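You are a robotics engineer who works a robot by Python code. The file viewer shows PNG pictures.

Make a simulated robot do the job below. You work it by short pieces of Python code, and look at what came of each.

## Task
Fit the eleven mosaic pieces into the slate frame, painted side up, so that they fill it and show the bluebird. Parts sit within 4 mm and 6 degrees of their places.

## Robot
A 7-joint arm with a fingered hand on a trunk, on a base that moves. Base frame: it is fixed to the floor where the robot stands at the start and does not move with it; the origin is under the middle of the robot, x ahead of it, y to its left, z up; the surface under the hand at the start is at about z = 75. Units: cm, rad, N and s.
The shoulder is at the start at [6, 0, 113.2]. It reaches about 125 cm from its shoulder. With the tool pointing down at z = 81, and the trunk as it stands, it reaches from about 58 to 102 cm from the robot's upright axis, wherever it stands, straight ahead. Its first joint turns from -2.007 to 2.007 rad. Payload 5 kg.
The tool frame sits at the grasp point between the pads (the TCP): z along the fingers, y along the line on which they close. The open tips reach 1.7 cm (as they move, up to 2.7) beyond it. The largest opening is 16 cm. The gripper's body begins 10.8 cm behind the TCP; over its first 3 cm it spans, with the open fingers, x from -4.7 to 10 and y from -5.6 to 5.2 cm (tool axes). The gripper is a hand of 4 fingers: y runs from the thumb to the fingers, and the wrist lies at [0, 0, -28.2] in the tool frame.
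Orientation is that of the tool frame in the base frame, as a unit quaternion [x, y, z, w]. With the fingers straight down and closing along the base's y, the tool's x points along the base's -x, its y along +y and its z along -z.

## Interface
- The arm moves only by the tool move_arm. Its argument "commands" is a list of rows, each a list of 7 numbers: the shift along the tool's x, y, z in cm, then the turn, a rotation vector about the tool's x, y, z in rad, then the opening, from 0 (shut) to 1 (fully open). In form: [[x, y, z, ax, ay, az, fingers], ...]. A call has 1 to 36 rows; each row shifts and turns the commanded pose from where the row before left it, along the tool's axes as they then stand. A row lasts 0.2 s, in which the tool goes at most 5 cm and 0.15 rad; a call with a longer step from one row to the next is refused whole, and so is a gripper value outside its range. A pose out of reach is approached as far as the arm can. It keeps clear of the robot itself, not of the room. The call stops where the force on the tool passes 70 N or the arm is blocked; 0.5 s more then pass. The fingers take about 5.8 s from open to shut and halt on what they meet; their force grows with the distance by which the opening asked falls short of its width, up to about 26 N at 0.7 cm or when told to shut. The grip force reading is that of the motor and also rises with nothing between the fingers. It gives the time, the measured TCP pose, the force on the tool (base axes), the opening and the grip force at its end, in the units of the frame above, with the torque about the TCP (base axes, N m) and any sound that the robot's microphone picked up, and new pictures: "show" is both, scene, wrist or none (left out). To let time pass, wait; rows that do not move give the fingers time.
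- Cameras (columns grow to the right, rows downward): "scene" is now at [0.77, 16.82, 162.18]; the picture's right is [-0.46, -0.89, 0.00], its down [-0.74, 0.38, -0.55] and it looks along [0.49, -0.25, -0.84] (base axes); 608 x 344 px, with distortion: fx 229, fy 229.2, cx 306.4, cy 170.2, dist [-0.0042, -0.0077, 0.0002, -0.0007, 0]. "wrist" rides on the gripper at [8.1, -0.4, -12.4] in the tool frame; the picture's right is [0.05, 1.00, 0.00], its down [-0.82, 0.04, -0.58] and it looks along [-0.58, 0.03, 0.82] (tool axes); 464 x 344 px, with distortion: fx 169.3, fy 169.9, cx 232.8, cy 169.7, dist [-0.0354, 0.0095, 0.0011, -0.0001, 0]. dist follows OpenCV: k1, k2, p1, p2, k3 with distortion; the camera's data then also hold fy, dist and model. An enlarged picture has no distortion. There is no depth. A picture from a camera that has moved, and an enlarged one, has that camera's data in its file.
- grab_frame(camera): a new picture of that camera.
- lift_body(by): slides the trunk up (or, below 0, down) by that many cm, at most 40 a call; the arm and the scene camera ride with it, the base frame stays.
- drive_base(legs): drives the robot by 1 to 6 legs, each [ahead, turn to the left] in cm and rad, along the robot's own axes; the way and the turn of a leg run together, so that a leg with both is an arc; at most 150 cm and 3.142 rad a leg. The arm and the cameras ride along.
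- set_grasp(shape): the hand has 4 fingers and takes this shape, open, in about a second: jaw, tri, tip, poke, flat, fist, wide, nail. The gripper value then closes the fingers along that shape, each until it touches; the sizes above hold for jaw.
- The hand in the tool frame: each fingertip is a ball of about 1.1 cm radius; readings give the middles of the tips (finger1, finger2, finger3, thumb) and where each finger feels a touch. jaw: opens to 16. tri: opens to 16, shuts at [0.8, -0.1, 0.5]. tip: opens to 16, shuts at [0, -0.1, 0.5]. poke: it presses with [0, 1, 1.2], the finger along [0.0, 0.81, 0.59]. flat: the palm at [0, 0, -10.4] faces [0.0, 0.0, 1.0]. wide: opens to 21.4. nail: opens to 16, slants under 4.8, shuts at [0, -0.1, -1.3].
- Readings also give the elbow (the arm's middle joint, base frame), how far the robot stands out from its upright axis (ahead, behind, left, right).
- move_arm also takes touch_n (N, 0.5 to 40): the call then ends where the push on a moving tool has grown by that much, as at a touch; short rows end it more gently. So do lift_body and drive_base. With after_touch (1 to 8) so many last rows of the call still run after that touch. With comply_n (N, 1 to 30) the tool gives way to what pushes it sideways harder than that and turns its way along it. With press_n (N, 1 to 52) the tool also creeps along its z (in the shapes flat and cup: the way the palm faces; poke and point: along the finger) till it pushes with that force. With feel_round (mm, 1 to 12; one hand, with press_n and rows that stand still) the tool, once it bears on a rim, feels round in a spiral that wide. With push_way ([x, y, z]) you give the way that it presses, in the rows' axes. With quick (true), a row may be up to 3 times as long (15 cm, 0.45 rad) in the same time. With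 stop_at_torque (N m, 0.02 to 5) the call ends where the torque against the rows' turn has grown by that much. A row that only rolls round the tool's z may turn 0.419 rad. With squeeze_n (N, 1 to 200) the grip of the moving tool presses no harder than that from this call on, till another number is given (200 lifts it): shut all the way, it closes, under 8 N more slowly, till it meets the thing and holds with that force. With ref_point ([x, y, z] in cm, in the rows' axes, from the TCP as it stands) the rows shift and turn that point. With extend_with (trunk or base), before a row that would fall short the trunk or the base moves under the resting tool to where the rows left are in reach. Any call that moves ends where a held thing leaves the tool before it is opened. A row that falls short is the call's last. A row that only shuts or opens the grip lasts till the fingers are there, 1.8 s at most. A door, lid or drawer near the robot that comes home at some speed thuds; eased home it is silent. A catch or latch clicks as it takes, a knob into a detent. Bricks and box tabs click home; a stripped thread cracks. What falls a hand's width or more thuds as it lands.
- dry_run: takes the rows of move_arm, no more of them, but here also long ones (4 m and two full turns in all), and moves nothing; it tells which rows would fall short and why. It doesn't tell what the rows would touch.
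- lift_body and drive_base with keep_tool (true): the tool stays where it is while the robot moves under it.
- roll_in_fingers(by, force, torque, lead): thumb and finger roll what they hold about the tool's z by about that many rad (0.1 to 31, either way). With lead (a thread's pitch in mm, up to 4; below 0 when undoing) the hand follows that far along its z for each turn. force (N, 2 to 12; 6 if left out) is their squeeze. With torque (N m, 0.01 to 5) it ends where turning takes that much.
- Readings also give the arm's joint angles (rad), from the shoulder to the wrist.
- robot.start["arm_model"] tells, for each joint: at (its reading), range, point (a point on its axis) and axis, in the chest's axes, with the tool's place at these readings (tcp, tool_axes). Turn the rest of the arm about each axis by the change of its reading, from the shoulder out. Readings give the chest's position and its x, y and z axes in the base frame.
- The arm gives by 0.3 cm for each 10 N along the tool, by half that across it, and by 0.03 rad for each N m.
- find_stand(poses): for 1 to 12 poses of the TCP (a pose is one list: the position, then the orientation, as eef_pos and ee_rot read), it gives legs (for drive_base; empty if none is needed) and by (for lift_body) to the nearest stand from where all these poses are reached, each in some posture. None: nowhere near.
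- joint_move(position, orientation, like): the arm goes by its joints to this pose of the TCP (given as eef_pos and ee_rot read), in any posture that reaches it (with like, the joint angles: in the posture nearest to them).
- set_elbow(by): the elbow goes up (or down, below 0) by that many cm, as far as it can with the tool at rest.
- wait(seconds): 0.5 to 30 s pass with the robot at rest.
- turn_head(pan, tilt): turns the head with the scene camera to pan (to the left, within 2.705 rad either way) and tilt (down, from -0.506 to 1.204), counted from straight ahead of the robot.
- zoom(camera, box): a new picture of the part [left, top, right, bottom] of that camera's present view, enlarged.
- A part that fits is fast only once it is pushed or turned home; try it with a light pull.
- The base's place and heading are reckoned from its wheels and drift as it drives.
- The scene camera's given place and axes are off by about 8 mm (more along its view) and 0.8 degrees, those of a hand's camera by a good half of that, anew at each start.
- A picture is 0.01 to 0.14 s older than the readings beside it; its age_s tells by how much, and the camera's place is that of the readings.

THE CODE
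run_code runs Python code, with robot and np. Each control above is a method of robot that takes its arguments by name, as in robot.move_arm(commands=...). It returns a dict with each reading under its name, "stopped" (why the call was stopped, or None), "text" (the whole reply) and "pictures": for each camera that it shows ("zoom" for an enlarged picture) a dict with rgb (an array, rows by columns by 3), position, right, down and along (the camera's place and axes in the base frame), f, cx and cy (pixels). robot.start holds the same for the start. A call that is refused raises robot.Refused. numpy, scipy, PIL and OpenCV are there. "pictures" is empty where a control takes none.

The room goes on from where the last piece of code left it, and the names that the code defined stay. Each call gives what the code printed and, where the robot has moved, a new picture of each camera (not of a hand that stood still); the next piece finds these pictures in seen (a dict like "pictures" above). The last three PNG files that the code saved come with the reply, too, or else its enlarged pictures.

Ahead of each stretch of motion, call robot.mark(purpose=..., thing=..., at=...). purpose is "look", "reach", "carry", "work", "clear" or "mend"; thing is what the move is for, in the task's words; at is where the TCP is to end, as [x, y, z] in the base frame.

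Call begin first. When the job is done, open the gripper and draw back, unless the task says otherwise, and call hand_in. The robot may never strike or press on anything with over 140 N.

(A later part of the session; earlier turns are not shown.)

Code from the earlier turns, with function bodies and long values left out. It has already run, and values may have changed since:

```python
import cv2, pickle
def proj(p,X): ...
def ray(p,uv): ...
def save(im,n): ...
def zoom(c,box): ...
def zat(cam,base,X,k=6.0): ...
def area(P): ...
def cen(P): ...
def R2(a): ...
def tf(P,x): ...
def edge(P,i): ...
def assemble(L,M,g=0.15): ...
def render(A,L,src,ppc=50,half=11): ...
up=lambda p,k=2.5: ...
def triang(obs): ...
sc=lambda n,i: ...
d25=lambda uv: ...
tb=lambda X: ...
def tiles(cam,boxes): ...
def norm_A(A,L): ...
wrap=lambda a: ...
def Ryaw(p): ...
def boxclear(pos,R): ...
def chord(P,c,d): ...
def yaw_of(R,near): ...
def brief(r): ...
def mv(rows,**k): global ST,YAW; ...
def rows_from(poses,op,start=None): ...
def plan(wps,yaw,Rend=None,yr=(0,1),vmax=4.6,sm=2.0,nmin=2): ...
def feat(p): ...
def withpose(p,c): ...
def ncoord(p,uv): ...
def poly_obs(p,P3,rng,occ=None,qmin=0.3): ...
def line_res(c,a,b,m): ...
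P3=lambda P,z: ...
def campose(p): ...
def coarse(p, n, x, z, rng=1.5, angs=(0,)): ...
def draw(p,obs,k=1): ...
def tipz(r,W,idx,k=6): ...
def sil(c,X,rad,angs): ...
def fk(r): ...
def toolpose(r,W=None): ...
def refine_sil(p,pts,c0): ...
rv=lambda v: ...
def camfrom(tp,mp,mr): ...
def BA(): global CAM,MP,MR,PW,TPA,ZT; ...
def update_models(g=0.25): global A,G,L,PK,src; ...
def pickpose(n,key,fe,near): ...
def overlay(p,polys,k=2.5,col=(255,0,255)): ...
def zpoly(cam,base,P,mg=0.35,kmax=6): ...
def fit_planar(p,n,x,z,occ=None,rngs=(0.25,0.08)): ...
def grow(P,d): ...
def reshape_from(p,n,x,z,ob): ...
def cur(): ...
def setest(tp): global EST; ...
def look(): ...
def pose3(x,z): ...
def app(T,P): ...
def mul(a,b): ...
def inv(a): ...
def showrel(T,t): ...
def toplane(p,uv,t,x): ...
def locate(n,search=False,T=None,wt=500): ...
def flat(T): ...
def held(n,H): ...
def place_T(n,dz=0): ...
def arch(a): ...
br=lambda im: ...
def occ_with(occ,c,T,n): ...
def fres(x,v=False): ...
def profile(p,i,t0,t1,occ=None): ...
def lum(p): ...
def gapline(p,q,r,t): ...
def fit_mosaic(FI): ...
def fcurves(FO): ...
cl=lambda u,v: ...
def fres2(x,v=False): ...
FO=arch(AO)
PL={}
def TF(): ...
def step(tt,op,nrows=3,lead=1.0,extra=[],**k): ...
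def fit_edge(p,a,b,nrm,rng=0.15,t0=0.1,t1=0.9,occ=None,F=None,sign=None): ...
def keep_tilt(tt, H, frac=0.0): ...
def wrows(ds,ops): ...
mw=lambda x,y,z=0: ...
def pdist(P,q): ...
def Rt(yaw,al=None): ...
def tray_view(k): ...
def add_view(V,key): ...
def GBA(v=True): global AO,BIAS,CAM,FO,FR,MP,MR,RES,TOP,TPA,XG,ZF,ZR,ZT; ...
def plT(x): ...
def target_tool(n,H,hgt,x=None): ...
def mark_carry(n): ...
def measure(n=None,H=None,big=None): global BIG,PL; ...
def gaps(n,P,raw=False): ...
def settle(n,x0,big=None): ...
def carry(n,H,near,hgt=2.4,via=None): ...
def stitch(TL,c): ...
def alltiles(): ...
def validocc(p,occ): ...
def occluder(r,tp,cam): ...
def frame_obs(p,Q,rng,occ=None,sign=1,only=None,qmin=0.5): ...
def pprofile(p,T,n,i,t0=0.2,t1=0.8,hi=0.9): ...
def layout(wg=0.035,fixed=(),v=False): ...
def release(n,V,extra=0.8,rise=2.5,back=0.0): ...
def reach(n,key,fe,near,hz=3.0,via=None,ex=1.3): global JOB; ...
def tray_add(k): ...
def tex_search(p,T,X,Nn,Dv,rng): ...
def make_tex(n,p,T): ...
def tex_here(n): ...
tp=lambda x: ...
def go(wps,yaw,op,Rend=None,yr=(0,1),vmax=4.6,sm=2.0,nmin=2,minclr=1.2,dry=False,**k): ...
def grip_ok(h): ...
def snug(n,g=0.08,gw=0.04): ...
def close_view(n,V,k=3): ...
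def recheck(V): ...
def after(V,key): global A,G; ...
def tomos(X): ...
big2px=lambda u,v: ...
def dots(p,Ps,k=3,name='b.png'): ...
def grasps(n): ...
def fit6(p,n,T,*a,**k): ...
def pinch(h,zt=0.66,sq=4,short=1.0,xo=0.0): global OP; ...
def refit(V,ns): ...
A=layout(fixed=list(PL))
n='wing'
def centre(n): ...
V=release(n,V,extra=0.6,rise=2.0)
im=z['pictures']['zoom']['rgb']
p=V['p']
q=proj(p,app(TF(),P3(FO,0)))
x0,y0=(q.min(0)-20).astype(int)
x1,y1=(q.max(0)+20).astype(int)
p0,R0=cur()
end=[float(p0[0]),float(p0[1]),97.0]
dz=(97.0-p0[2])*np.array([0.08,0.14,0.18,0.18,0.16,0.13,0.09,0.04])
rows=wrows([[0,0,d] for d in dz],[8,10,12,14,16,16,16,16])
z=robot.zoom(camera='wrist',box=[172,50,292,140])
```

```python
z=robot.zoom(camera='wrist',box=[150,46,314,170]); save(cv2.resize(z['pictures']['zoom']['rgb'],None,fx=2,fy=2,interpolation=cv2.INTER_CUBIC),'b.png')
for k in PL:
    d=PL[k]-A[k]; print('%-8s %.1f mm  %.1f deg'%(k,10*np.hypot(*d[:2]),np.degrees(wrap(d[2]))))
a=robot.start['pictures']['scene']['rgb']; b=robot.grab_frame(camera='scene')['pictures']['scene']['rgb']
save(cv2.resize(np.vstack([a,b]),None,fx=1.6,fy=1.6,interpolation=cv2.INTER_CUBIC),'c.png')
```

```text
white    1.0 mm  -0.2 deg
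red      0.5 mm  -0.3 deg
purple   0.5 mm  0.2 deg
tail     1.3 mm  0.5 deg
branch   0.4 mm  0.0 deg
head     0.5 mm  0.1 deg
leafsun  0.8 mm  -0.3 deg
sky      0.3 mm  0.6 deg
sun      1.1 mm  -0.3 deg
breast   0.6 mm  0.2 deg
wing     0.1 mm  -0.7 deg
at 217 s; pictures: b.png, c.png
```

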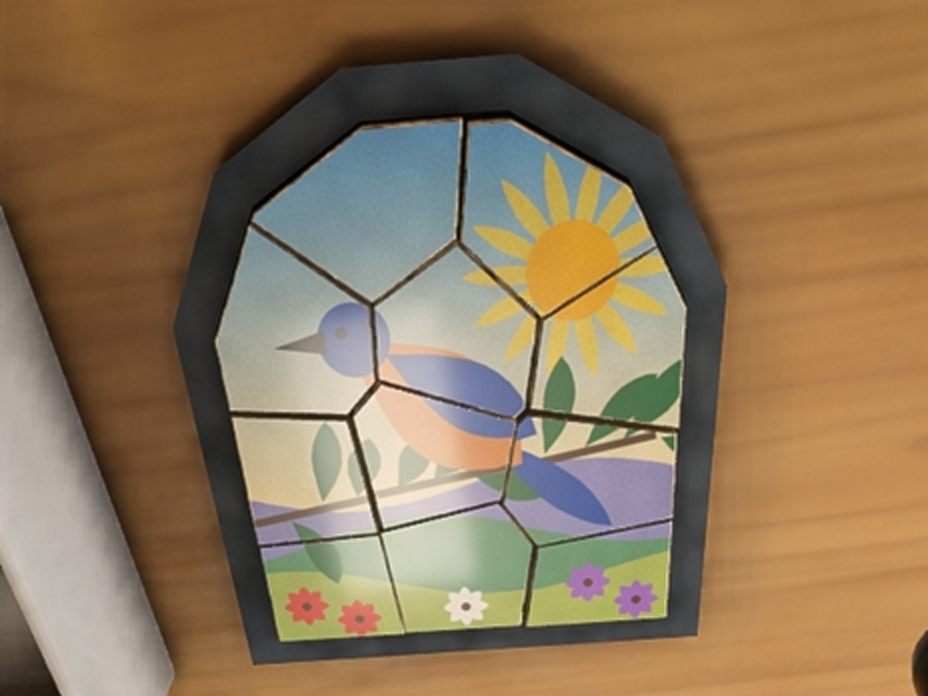

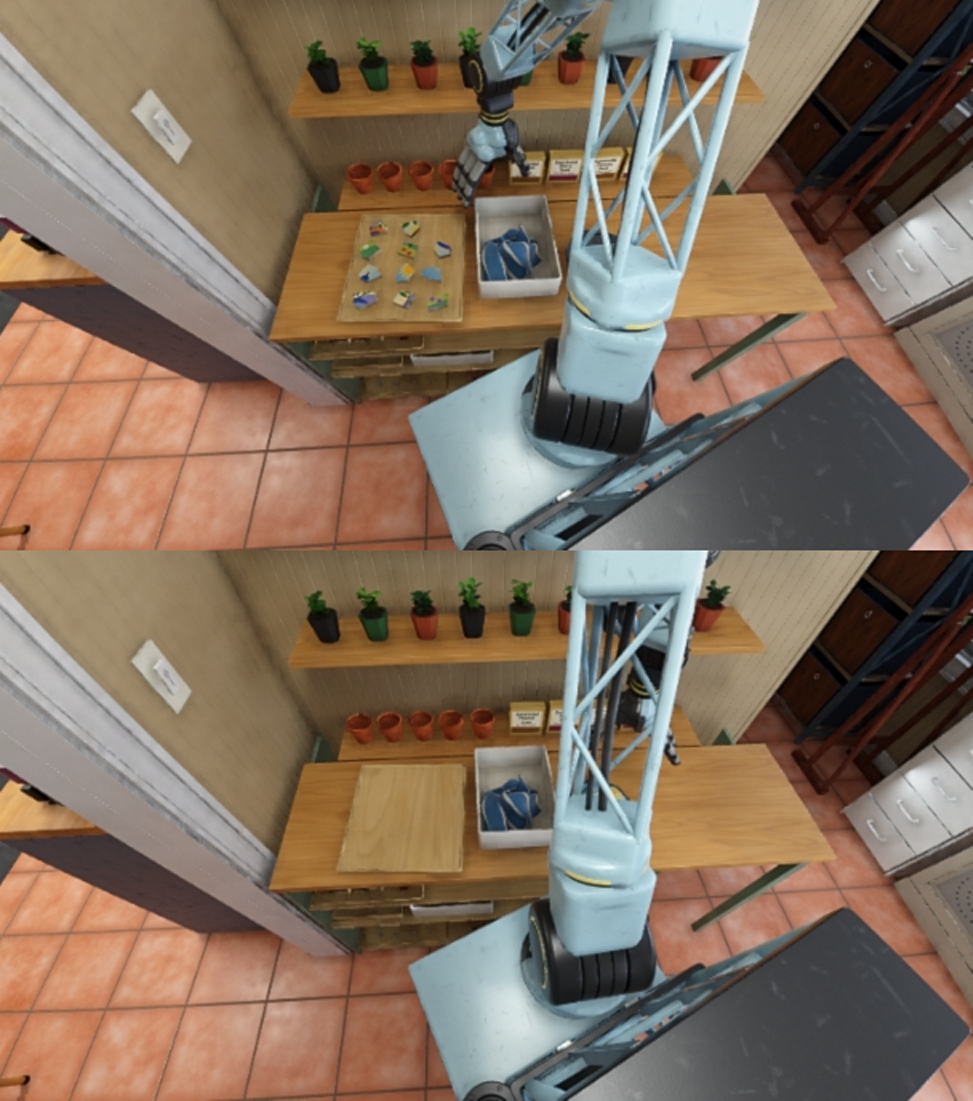

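Request:
hand_in()

```text
Handed in.
```

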